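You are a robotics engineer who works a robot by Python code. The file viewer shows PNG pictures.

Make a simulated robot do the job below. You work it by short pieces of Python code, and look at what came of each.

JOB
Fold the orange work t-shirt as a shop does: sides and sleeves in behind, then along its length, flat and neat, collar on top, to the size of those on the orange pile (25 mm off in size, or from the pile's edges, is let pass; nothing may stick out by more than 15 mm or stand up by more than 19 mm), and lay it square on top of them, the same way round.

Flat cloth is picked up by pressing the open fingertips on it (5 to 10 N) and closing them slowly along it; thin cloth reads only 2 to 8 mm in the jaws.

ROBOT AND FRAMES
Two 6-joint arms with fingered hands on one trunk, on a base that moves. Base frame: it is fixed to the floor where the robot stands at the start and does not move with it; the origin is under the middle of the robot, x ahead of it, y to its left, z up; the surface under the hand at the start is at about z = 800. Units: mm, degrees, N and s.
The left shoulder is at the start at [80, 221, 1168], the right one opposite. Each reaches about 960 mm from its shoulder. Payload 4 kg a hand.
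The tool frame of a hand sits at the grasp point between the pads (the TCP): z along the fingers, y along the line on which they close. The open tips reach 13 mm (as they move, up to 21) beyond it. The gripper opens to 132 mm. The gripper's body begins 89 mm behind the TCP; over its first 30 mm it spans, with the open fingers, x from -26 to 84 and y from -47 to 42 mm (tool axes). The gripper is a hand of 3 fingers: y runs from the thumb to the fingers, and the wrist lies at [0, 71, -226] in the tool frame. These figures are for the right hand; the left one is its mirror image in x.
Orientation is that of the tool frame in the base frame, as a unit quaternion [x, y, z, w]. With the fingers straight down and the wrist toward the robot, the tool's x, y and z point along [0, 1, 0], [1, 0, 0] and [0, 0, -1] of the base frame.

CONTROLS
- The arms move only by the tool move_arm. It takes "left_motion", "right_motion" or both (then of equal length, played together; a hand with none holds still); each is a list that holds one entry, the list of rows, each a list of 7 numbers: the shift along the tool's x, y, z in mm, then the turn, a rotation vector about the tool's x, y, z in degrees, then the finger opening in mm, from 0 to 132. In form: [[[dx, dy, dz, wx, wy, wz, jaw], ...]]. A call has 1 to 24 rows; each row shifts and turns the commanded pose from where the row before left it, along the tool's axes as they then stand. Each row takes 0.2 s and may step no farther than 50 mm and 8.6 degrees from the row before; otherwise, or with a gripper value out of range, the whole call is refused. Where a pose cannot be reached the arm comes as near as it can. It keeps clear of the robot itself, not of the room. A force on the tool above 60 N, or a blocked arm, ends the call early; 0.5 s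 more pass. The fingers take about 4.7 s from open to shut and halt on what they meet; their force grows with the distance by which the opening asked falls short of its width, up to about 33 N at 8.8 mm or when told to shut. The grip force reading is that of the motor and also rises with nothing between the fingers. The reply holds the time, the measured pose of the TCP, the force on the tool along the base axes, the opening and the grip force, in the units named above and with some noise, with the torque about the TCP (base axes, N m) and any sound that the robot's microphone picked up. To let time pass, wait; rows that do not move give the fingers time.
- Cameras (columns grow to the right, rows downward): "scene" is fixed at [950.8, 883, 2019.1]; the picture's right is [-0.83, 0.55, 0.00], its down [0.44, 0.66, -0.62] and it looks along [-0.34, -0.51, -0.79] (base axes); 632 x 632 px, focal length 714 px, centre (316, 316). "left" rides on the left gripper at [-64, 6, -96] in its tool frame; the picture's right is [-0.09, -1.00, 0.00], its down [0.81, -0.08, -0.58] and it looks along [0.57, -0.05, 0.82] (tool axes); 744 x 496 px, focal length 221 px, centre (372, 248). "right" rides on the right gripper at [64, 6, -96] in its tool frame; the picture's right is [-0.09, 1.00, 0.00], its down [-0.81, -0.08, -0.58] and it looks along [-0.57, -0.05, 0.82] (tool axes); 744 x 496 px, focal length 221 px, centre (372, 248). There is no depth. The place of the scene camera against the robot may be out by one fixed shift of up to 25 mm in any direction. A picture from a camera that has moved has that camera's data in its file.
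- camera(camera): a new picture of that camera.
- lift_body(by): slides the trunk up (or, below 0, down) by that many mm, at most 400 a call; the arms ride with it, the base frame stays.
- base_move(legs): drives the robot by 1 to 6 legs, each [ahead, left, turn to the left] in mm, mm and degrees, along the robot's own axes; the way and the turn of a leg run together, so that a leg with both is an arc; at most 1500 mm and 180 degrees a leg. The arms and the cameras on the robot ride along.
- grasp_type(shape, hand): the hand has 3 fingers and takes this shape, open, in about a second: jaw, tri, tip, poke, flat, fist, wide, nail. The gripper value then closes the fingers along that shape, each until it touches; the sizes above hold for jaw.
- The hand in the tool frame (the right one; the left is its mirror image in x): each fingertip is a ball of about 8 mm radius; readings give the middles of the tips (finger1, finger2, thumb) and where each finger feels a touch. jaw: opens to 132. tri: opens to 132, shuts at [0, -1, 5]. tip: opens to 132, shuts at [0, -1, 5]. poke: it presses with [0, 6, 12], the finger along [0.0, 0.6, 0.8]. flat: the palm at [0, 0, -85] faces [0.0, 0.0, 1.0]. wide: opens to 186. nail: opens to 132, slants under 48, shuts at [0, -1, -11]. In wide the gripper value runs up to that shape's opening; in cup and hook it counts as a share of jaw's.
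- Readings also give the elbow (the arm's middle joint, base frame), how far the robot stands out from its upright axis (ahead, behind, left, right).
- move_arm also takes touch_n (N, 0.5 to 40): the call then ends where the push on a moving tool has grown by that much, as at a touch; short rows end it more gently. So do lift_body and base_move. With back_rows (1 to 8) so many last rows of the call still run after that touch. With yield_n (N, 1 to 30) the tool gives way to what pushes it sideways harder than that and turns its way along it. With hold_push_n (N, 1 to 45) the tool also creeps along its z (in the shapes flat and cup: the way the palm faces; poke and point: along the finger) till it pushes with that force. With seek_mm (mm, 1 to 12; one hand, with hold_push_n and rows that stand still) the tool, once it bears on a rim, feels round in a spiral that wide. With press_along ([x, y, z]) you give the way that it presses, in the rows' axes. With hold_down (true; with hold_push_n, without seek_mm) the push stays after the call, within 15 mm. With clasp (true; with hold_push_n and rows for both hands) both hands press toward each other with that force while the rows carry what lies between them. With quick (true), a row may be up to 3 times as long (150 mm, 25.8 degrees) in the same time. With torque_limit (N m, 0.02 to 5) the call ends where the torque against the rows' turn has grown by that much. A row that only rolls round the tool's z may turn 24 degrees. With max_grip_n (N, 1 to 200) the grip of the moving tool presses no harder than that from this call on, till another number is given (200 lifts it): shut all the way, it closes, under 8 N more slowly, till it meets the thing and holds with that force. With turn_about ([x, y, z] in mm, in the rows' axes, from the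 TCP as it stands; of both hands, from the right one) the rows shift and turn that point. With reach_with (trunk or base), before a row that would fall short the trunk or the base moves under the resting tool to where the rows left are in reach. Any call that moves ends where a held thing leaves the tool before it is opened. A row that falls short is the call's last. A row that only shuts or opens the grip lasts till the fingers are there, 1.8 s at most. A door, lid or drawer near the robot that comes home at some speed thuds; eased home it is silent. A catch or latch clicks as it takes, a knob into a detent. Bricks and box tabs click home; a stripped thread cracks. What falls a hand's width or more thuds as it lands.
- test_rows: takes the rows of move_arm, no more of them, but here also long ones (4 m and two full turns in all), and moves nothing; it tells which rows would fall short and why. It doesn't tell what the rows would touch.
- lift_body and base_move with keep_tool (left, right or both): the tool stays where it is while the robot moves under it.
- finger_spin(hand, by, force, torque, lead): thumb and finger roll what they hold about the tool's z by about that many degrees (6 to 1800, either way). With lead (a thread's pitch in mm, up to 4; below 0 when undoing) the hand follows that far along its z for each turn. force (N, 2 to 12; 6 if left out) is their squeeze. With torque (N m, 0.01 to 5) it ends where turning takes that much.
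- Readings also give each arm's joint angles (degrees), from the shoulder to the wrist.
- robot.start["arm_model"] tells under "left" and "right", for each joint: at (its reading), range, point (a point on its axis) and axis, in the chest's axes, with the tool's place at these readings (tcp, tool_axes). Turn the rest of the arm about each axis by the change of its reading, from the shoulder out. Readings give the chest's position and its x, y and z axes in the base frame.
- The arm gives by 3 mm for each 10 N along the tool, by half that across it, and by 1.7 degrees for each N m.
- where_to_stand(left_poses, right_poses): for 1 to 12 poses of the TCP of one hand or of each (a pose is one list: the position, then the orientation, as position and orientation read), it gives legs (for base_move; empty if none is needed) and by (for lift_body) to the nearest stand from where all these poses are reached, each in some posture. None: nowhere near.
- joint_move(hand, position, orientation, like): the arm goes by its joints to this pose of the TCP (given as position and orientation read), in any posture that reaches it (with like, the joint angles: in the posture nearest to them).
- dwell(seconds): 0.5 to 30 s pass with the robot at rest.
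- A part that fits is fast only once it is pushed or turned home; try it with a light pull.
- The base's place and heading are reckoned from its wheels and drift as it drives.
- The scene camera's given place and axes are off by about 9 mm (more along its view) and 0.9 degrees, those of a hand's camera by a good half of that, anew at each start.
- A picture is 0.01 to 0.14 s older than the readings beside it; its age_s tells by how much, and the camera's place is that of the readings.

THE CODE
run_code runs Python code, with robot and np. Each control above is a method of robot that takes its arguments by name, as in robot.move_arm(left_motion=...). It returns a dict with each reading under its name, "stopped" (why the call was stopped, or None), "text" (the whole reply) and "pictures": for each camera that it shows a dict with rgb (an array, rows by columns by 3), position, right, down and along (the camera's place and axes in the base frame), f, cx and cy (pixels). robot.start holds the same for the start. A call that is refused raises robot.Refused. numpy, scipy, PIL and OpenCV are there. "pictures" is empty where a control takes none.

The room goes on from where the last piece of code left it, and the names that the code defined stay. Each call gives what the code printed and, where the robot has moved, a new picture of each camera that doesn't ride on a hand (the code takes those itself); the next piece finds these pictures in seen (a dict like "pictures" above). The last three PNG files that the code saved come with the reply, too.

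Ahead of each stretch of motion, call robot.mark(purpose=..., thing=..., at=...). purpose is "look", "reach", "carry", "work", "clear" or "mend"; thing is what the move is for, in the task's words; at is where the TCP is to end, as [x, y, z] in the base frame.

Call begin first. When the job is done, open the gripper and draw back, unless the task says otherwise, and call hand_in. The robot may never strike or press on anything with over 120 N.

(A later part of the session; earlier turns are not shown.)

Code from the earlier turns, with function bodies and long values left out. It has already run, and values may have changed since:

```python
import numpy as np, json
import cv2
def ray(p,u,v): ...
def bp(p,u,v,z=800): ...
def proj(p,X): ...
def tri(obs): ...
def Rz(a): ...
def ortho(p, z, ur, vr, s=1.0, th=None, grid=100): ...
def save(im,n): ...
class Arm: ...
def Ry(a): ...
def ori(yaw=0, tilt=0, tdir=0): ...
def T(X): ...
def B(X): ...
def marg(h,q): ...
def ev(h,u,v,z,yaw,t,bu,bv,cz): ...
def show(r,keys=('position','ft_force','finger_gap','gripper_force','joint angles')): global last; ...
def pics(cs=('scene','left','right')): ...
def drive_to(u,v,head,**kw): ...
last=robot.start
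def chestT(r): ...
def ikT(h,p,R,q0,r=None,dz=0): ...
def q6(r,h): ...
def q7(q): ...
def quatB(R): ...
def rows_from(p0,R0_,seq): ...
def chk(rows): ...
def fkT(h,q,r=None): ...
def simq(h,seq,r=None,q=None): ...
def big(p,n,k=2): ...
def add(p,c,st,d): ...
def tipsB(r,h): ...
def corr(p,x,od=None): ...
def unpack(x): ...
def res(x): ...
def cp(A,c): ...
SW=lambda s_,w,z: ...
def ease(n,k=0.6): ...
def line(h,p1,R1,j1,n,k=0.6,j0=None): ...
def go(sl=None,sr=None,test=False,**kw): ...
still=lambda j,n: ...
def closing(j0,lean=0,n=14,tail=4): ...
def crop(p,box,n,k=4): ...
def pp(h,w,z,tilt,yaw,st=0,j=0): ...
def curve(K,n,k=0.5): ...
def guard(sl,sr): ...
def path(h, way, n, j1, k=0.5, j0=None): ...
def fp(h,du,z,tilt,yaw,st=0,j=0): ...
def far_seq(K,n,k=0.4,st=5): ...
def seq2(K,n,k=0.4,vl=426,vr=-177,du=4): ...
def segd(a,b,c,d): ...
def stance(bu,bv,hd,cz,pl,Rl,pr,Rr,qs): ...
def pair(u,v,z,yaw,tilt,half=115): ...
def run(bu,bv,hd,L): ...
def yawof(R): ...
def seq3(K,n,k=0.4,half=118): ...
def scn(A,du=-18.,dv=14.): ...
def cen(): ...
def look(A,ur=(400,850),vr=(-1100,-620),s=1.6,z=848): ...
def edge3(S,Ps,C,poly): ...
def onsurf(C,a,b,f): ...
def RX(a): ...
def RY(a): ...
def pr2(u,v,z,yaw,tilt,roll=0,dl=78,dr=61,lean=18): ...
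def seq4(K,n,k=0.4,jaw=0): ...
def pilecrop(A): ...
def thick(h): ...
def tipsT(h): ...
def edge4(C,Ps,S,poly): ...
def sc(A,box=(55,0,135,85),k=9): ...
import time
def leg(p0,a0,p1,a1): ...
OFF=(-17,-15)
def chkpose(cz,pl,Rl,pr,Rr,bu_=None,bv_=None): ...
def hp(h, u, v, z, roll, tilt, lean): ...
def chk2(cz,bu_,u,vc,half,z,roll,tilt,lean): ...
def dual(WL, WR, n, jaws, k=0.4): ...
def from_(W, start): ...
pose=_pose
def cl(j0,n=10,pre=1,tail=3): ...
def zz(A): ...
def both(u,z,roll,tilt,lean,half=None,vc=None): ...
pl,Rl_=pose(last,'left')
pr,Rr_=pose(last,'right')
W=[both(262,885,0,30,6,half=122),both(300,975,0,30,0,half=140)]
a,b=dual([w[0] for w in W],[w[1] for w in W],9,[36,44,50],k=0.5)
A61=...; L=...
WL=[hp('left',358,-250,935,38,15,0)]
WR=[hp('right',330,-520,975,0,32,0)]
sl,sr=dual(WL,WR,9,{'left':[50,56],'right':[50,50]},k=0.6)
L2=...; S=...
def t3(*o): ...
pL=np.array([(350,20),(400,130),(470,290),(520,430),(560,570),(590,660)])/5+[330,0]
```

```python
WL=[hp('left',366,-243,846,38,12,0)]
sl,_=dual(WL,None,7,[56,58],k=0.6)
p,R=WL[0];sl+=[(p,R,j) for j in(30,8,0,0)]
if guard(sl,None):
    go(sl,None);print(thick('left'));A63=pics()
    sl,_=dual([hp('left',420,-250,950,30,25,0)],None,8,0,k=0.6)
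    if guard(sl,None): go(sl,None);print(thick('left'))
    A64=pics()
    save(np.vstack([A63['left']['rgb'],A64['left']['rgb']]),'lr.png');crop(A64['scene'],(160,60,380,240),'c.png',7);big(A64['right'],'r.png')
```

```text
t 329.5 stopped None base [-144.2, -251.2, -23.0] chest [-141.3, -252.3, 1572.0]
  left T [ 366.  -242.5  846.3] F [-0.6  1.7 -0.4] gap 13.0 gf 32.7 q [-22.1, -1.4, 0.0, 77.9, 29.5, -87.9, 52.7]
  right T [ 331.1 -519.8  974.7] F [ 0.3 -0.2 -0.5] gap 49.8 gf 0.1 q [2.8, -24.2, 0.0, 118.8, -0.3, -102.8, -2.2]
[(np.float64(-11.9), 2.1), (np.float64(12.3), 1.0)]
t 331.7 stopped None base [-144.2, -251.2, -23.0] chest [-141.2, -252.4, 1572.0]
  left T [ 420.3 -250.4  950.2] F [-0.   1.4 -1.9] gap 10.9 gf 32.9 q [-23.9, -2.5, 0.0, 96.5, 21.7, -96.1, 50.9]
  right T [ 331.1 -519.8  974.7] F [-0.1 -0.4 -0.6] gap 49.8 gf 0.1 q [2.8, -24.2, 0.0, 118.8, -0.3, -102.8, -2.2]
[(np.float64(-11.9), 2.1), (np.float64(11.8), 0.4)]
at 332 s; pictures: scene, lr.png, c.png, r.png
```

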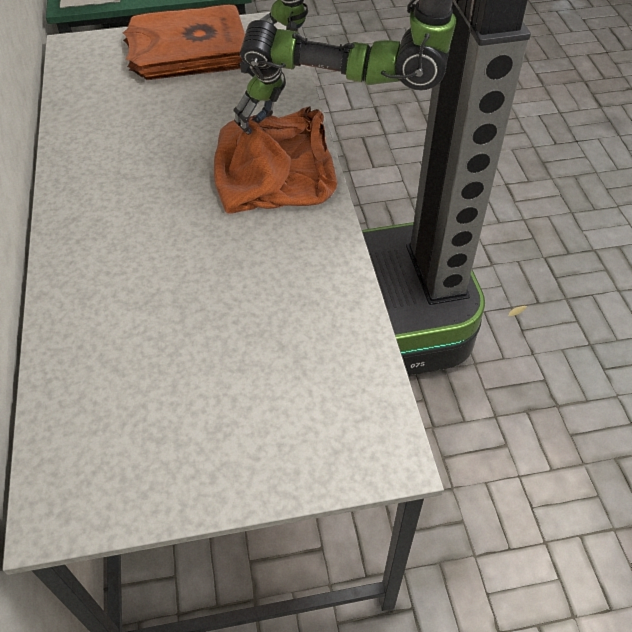

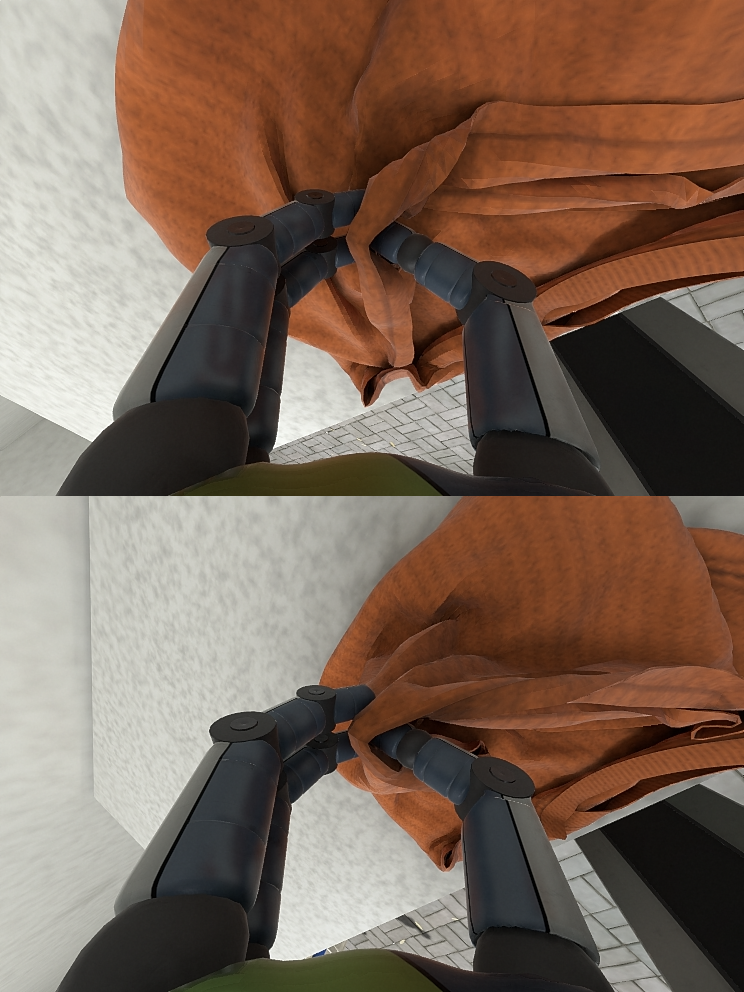

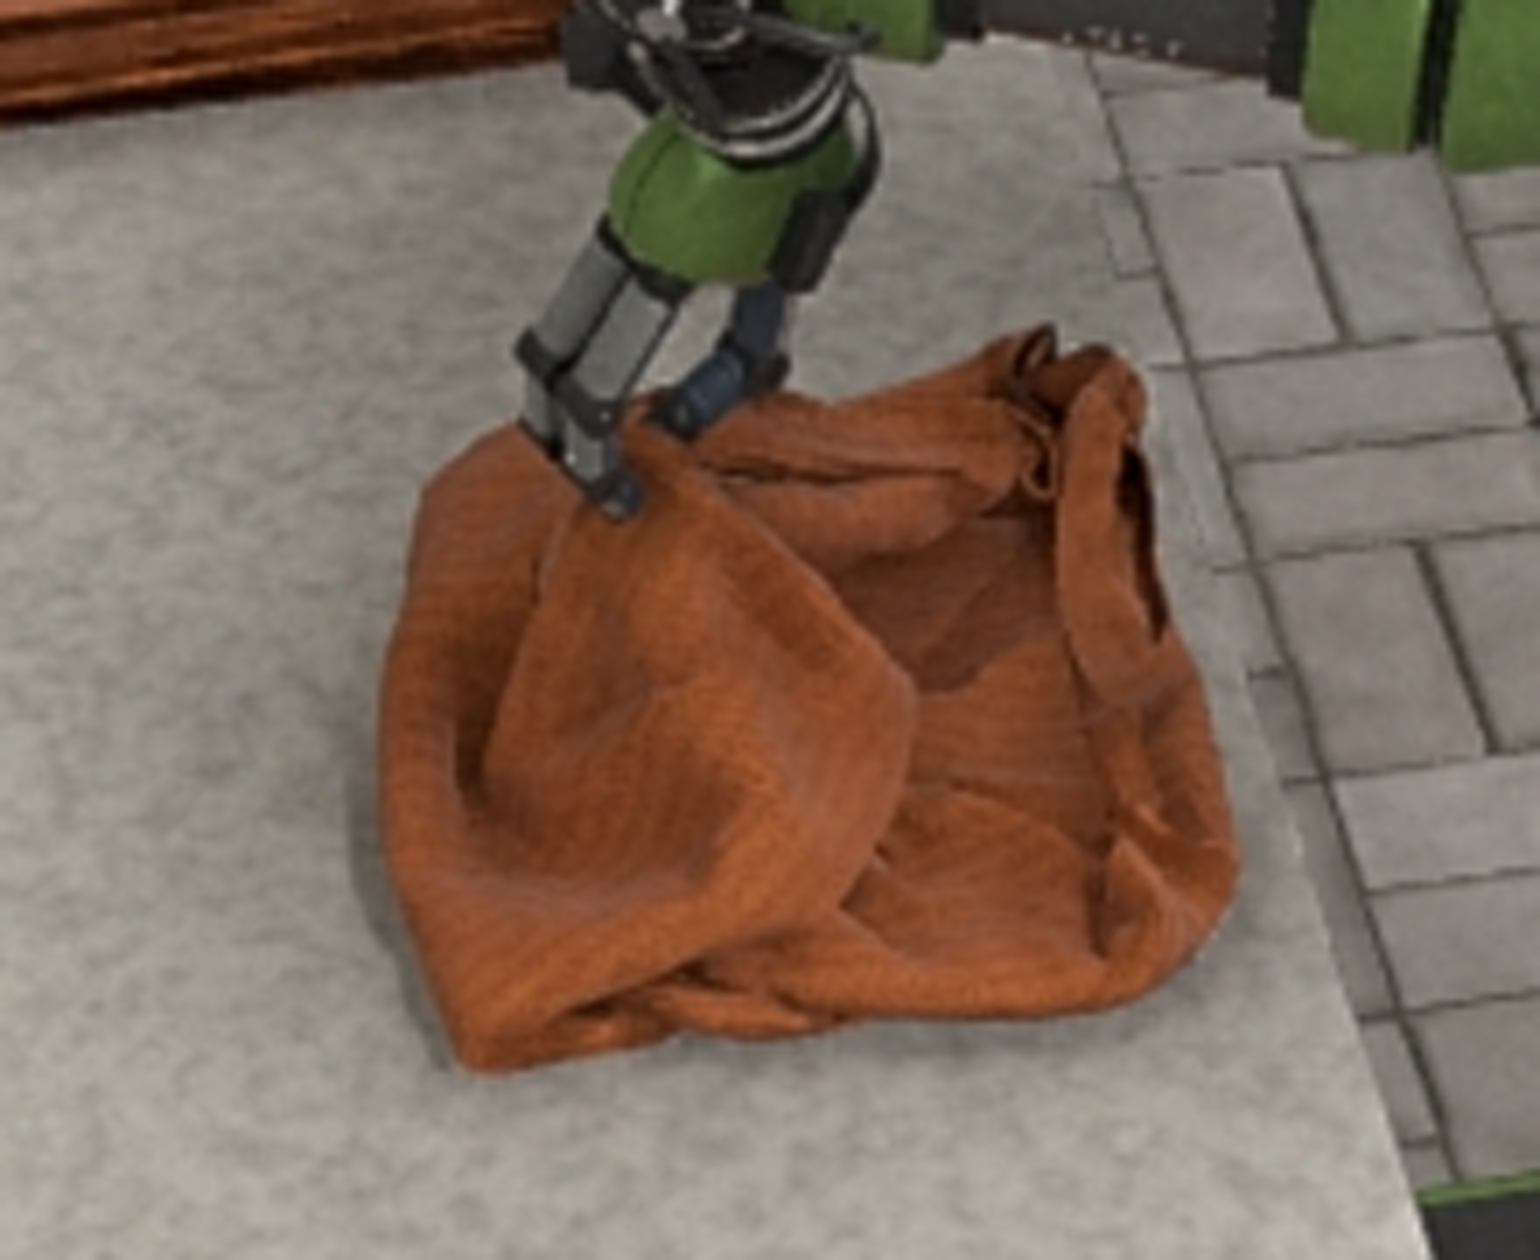

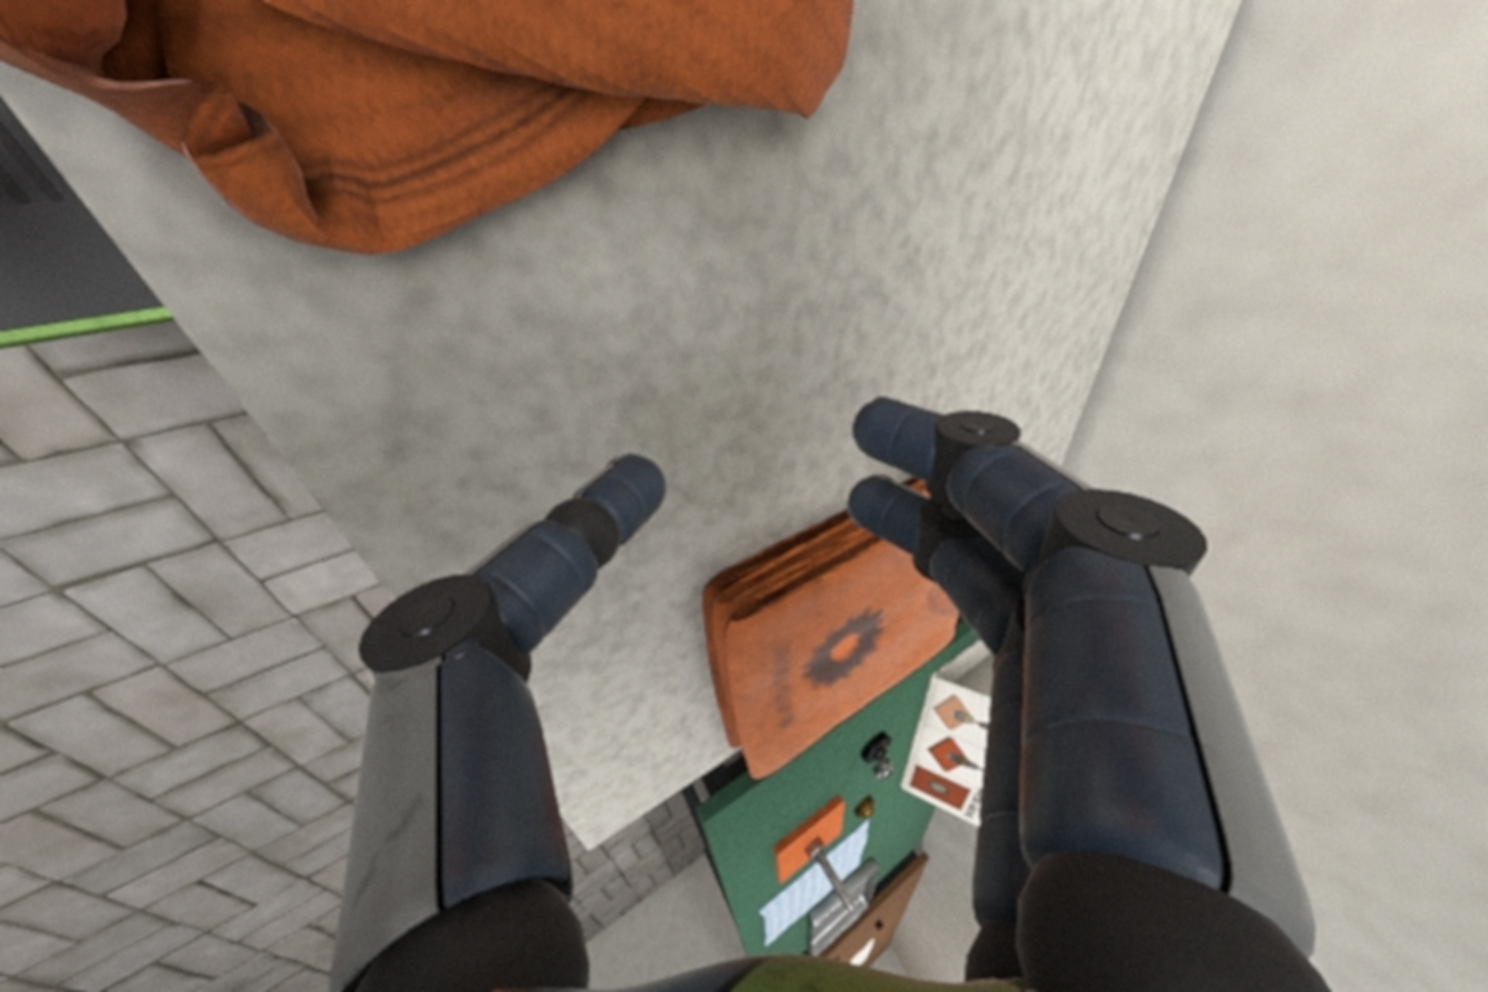

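```python
sl,_=dual([hp('left',490,-245,1060,20,38,5),hp('left',570,-240,1150,10,50,10)],None,12,0,k=0.5)
if guard(sl,None):
    go(sl,None);time.sleep(1);A65=pics()
    crop(A65['scene'],(120,20,380,240),'c.png',6);big(A65['left'],'l.png');big(A65['right'],'r.png')
```

```text
t 335.1 stopped None base [-144.2, -251.2, -23.0] chest [-140.7, -252.6, 1572.0]
  left T [ 568.7 -240.1 1151.4] F [ 0.2  0.7 -3.5] gap 10.6 gf 33.2 q [-17.0, 9.3, 0.0, 110.7, 11.1, -106.4, 20.7]
  right T [ 331.  -519.9  974.8] F [ 0.2 -0.4 -0.2] gap 49.8 gf 0.0 q [2.8, -24.3, 0.0, 118.9, -0.3, -102.8, -2.2]
at 336 s; pictures: scene, c.png, l.png, r.png
```

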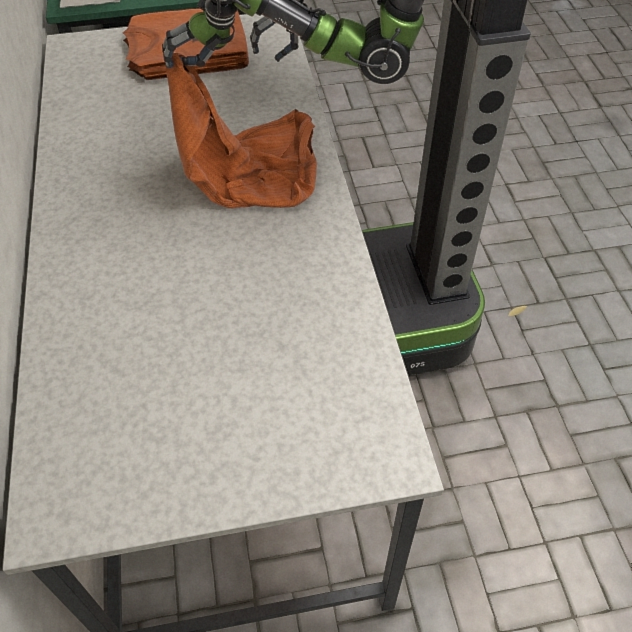

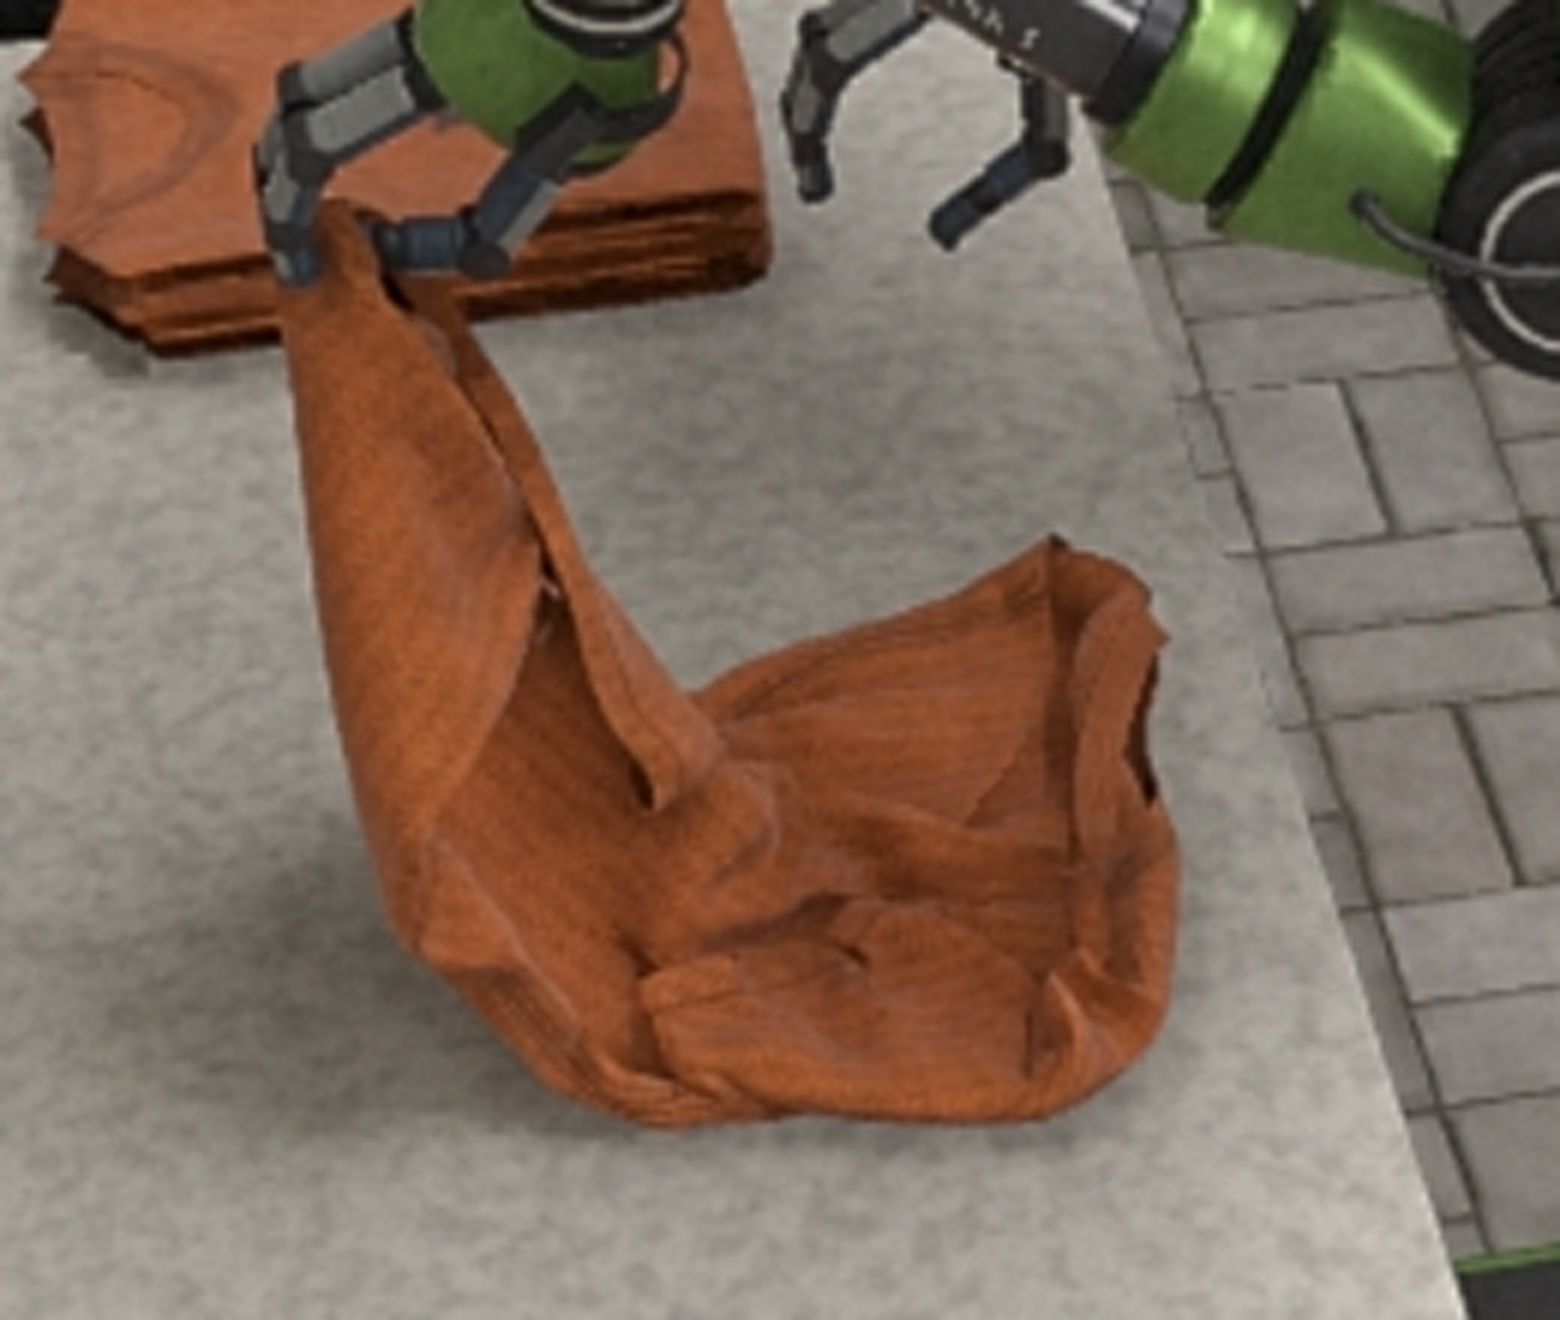

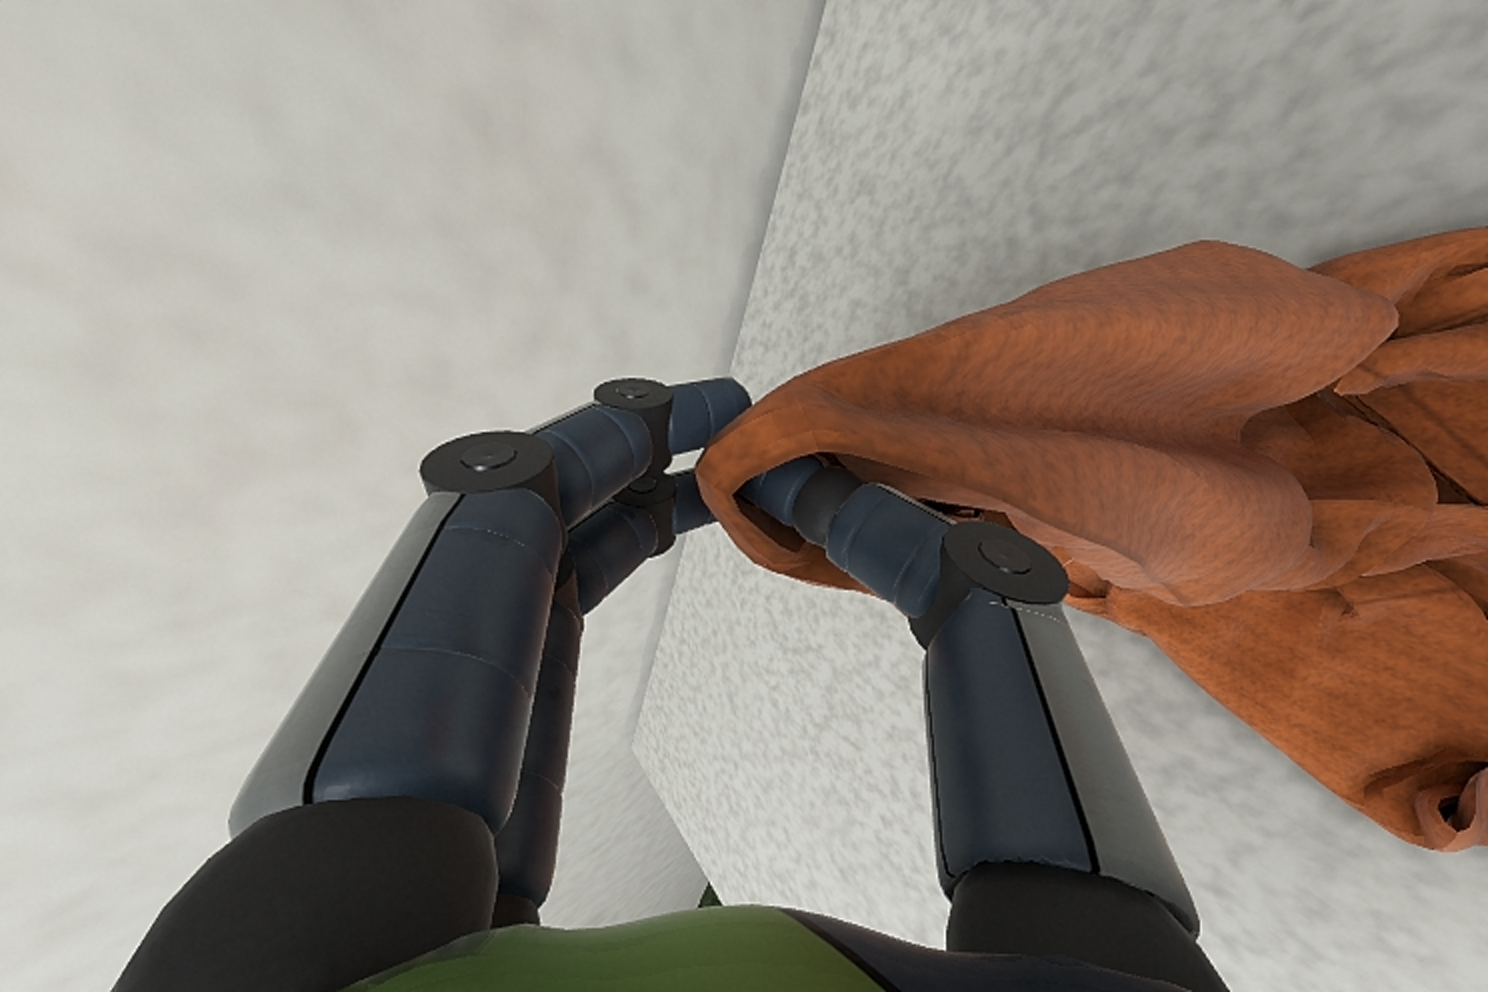

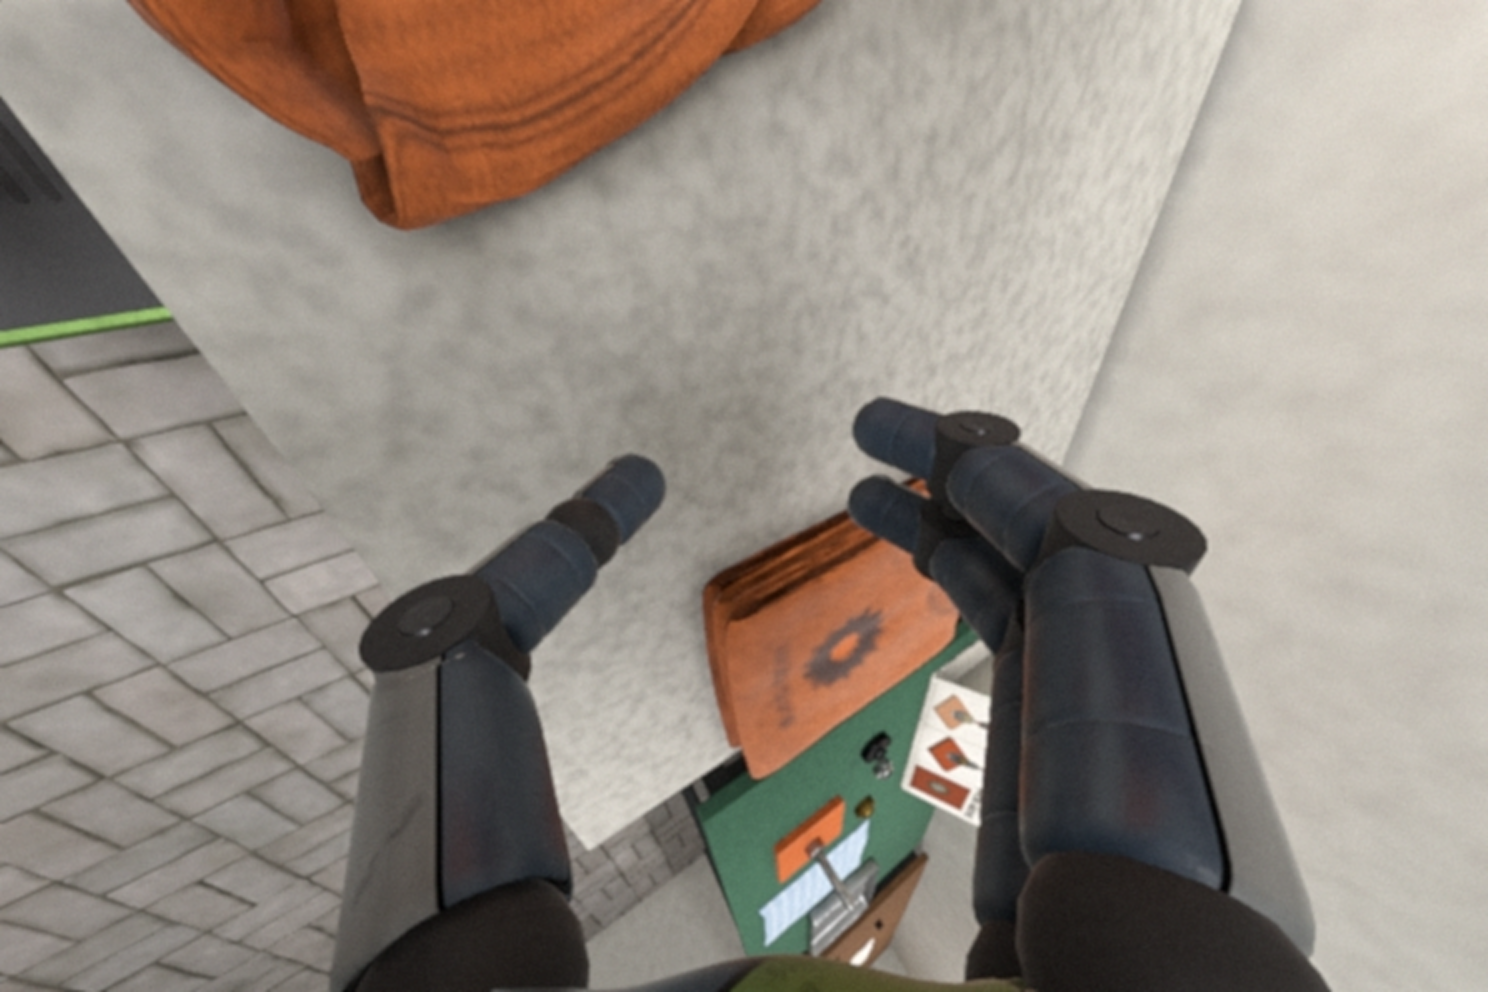

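```python
L=cp(A65,'left');S=scn(A65,*OFF)
print([proj(S,B(t)).round(1) for t in tipsT('left')+tipsT('right')])
crop(A65['scene'],(185,80,265,180),'c.png',12);crop(A65['left'],(440,180,744,340),'l.png',5)
print(t3((S,229.5,154.7),(L,592.5,302.5)))
d=ray(S,229.5,154.7)
for z in(860,890,920,950): X=bp(S,229.5,154.7,z);print(T(X).round(),((proj(L,X)-[440,180])*5).round())
```

```text
[array([166.9,  58. ]), array([168.5,  66.7]), array([173.4,  63.8]), array([255.3,  53.1]), array([254. ,  47.7]), array([277.2,  59.8])]
(array([ 467.6, -195.5,  924.8]), [array([ 1.8, -0.5]), array([-5.4, -2.5])])
[ 470. -275.  860.] [977. 227.]
[ 471. -238.  890.] [856. 391.]
[ 472. -201.  920.] [728. 562.]
[ 473. -164.  950.] [595. 740.]
at 336 s; pictures: c.png, l.png
```

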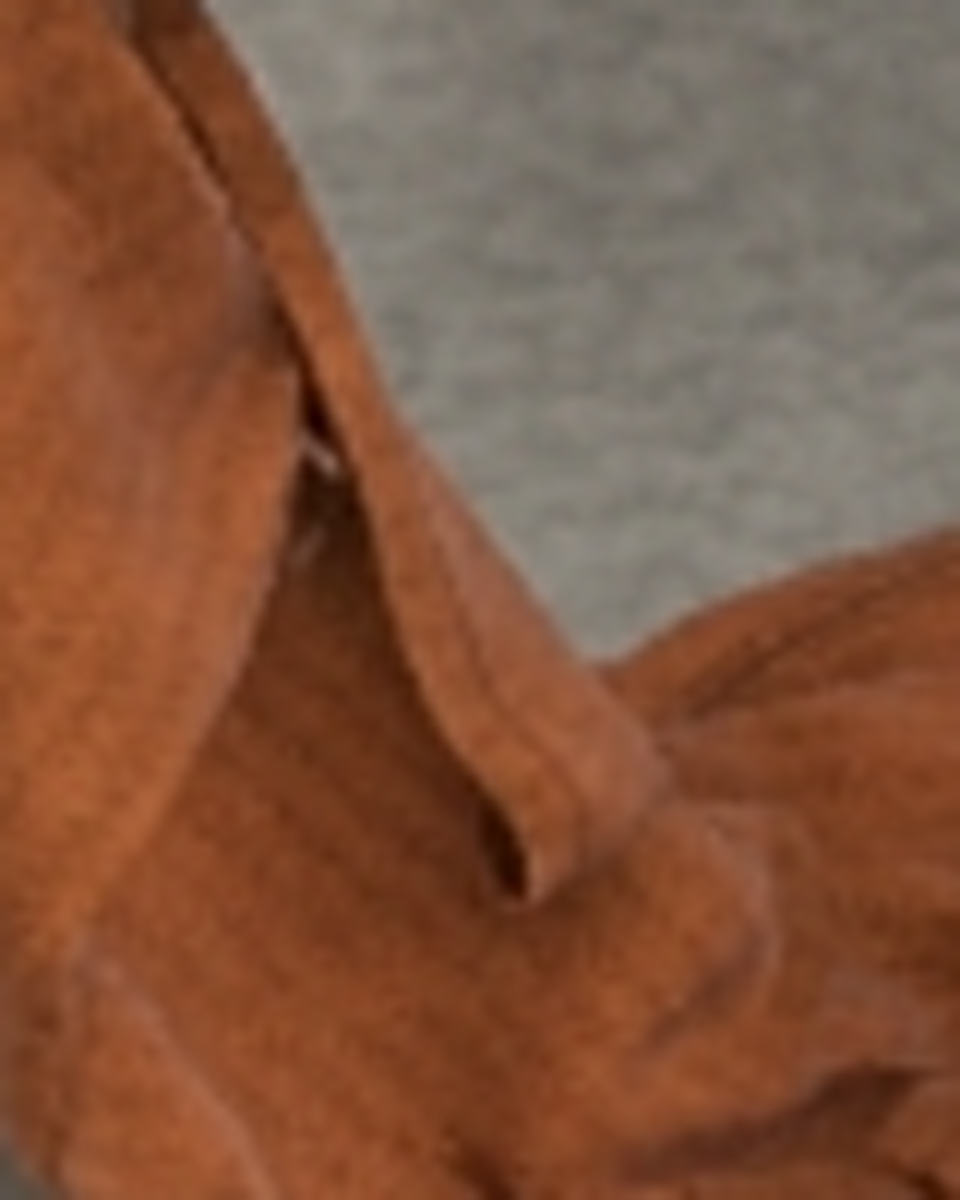

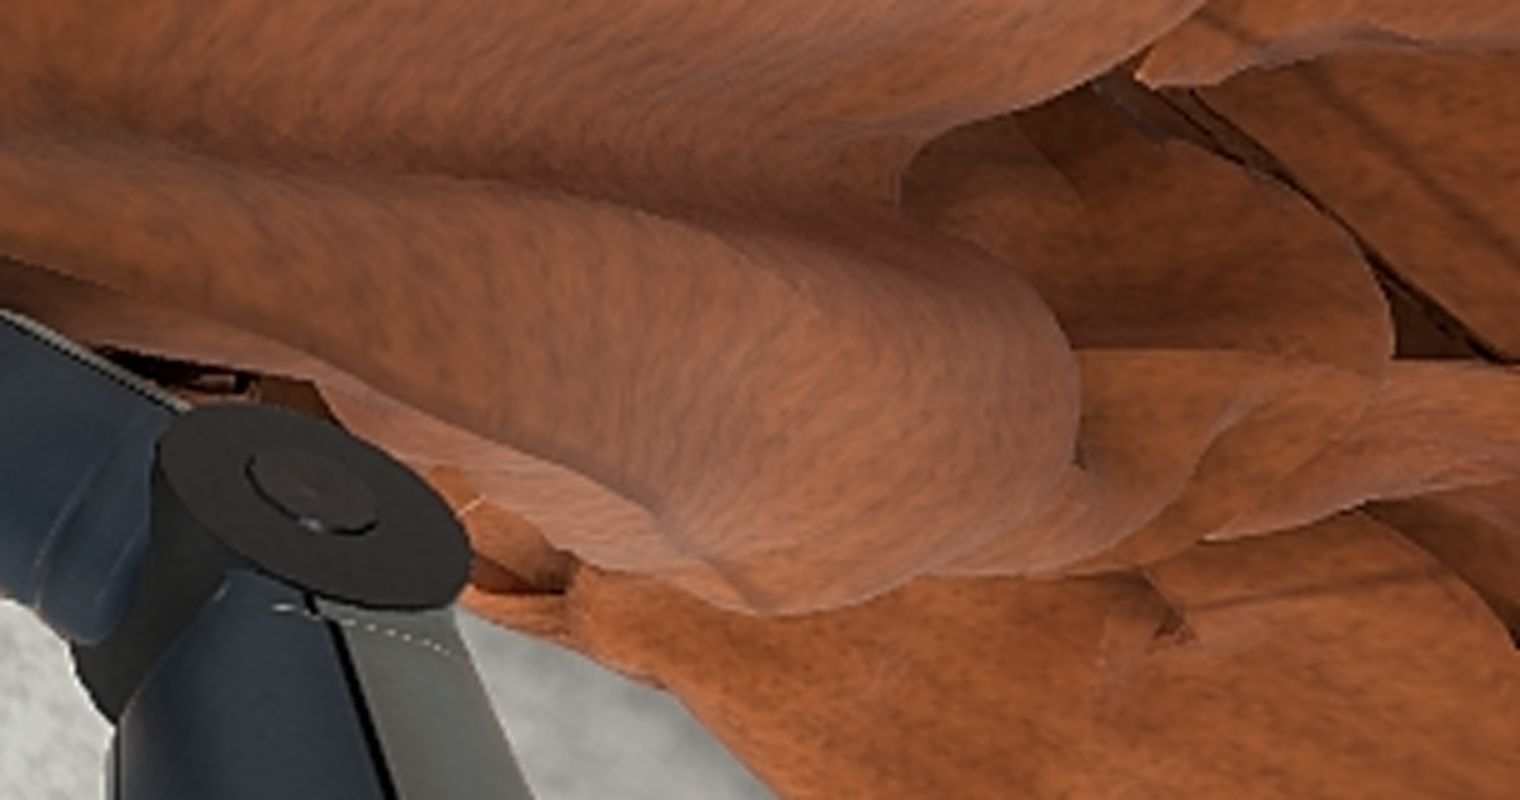

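```python
sl,sr=dual([hp('left',700,-235,1120,8,52,8)],[hp('right',430,-430,1130,-10,52,0)],8,{'left':[0,0],'right':[50,50]},k=0.6)
if guard(sl,sr):
    go(sl,sr)
    r=robot.lift_body(by=-140);show(r)
    sl,sr=dual([hp('left',770,-232,900,5,48,5),hp('left',800,-230,850,5,45,5)],[hp('right',490,-390,992,-10,45,0),hp('right',510,-370,995,-10,42,0)],9,{'left':[0,0,0],'right':[50,50,50]},k=0.6)
    if guard(sl,sr):
        go(sl,sr);A66=pics()
        crop(A66['scene'],(80,40,360,260),'c.png',5.5);big(A66['left'],'l.png');big(A66['right'],'r.png')
```

```text
t 338.0 stopped None base [-144.2, -251.2, -23.0] chest [-139.7, -253.0, 1572.0]
  left T [ 699.7 -236.  1119.1] F [ 0.   0.8 -3. ] gap 10.6 gf 33.0 q [-13.6, 25.4, 0.0, 81.4, 8.6, -92.9, 13.9]
  right T [ 429.1 -430.9 1130.9] F [ 0.5 -1.3  0.3] gap 49.8 gf 0.1 q [-20.6, -14.8, 0.0, 132.5, -11.1, -108.0, 10.2]
t 340.4 stopped None base [-144.2, -251.2, -23.0] chest [-139.6, -253.0, 1431.7]
  left T [ 700.  -236.2  979.9] F [ 0.   0.8 -2.6] gap 10.6 gf 32.9 q [-13.6, 25.5, 0.0, 81.4, 8.6, -93.0, 13.9]
  right T [ 430.  -431.   991.6] F [ 0.7 -1.1  0.7] gap 49.8 gf 0.1 q [-20.5, -14.7, 0.0, 132.6, -11.1, -108.1, 10.0]
left hand would fall short: row 7, 8, 9 (row 7: the arm is stretched; short by 10.0 mm and 1.0 degrees; the last pose is in reach with the trunk moved by -100.0 mm; with reach_with the robot looks for a place from which the rows are in reach)
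right hand would fall short: row 5, 6, 7, 9 (row 5: joint 5 at its end (1 is at the shoulder); short by 7.0 mm and 1.0 degrees; the last pose is in reach with the trunk moved by 50.0 mm; with reach_with the robot looks for a place from which the rows are in reach)
left fingertips at the last pose, as now bent (base frame): [[650.0, -537.0, 855.0], [658.0, -515.0, 851.0], [643.0, -522.0, 849.0]]
right fingertips at the last pose, as now bent (base frame): [[354.0, -533.0, 1012.0], [348.0, -556.0, 1014.0], [301.0, -535.0, 969.0]]
at 341 s; pictures: scene
```

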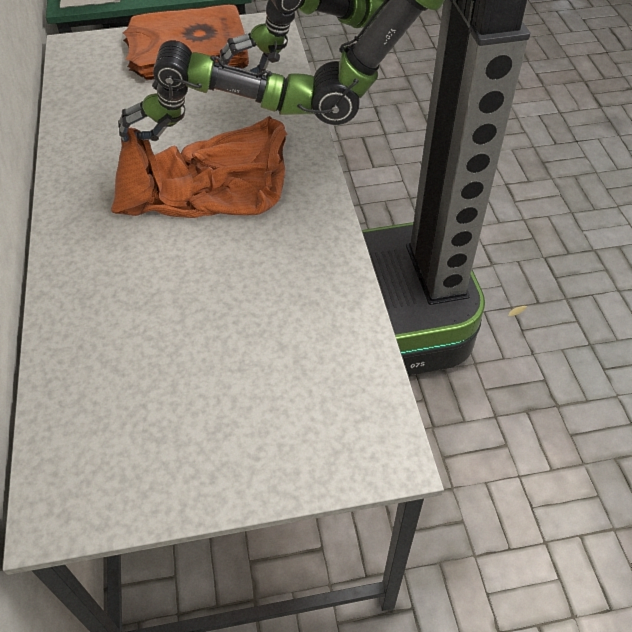

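```python
import inspect
A66=pics(); show(last)
big(A66['scene'],'s.png',2)
save(cv2.resize(np.vstack([A66['left']['rgb'],A66['right']['rgb']]),None,fx=1.6,fy=1.6,interpolation=cv2.INTER_CUBIC),'lr.png')
save(ortho(scn(A66,*OFF),810,(150,1000),(-750,200),1.2,grid=100),'o.png')
```

```text
t 340.4 stopped None base [-144.2, -251.2, -23.0] chest [-139.6, -253.0, 1431.7]
  left T [ 700.  -236.2  979.9] F [ 0.   0.8 -2.6] gap 10.6 gf 32.9 q [-13.6, 25.5, 0.0, 81.4, 8.6, -93.0, 13.9]
  right T [ 430.  -431.   991.6] F [ 0.7 -1.1  0.7] gap 49.8 gf 0.1 q [-20.5, -14.7, 0.0, 132.6, -11.1, -108.1, 10.0]
at 345 s; pictures: s.png, lr.png, o.png
```

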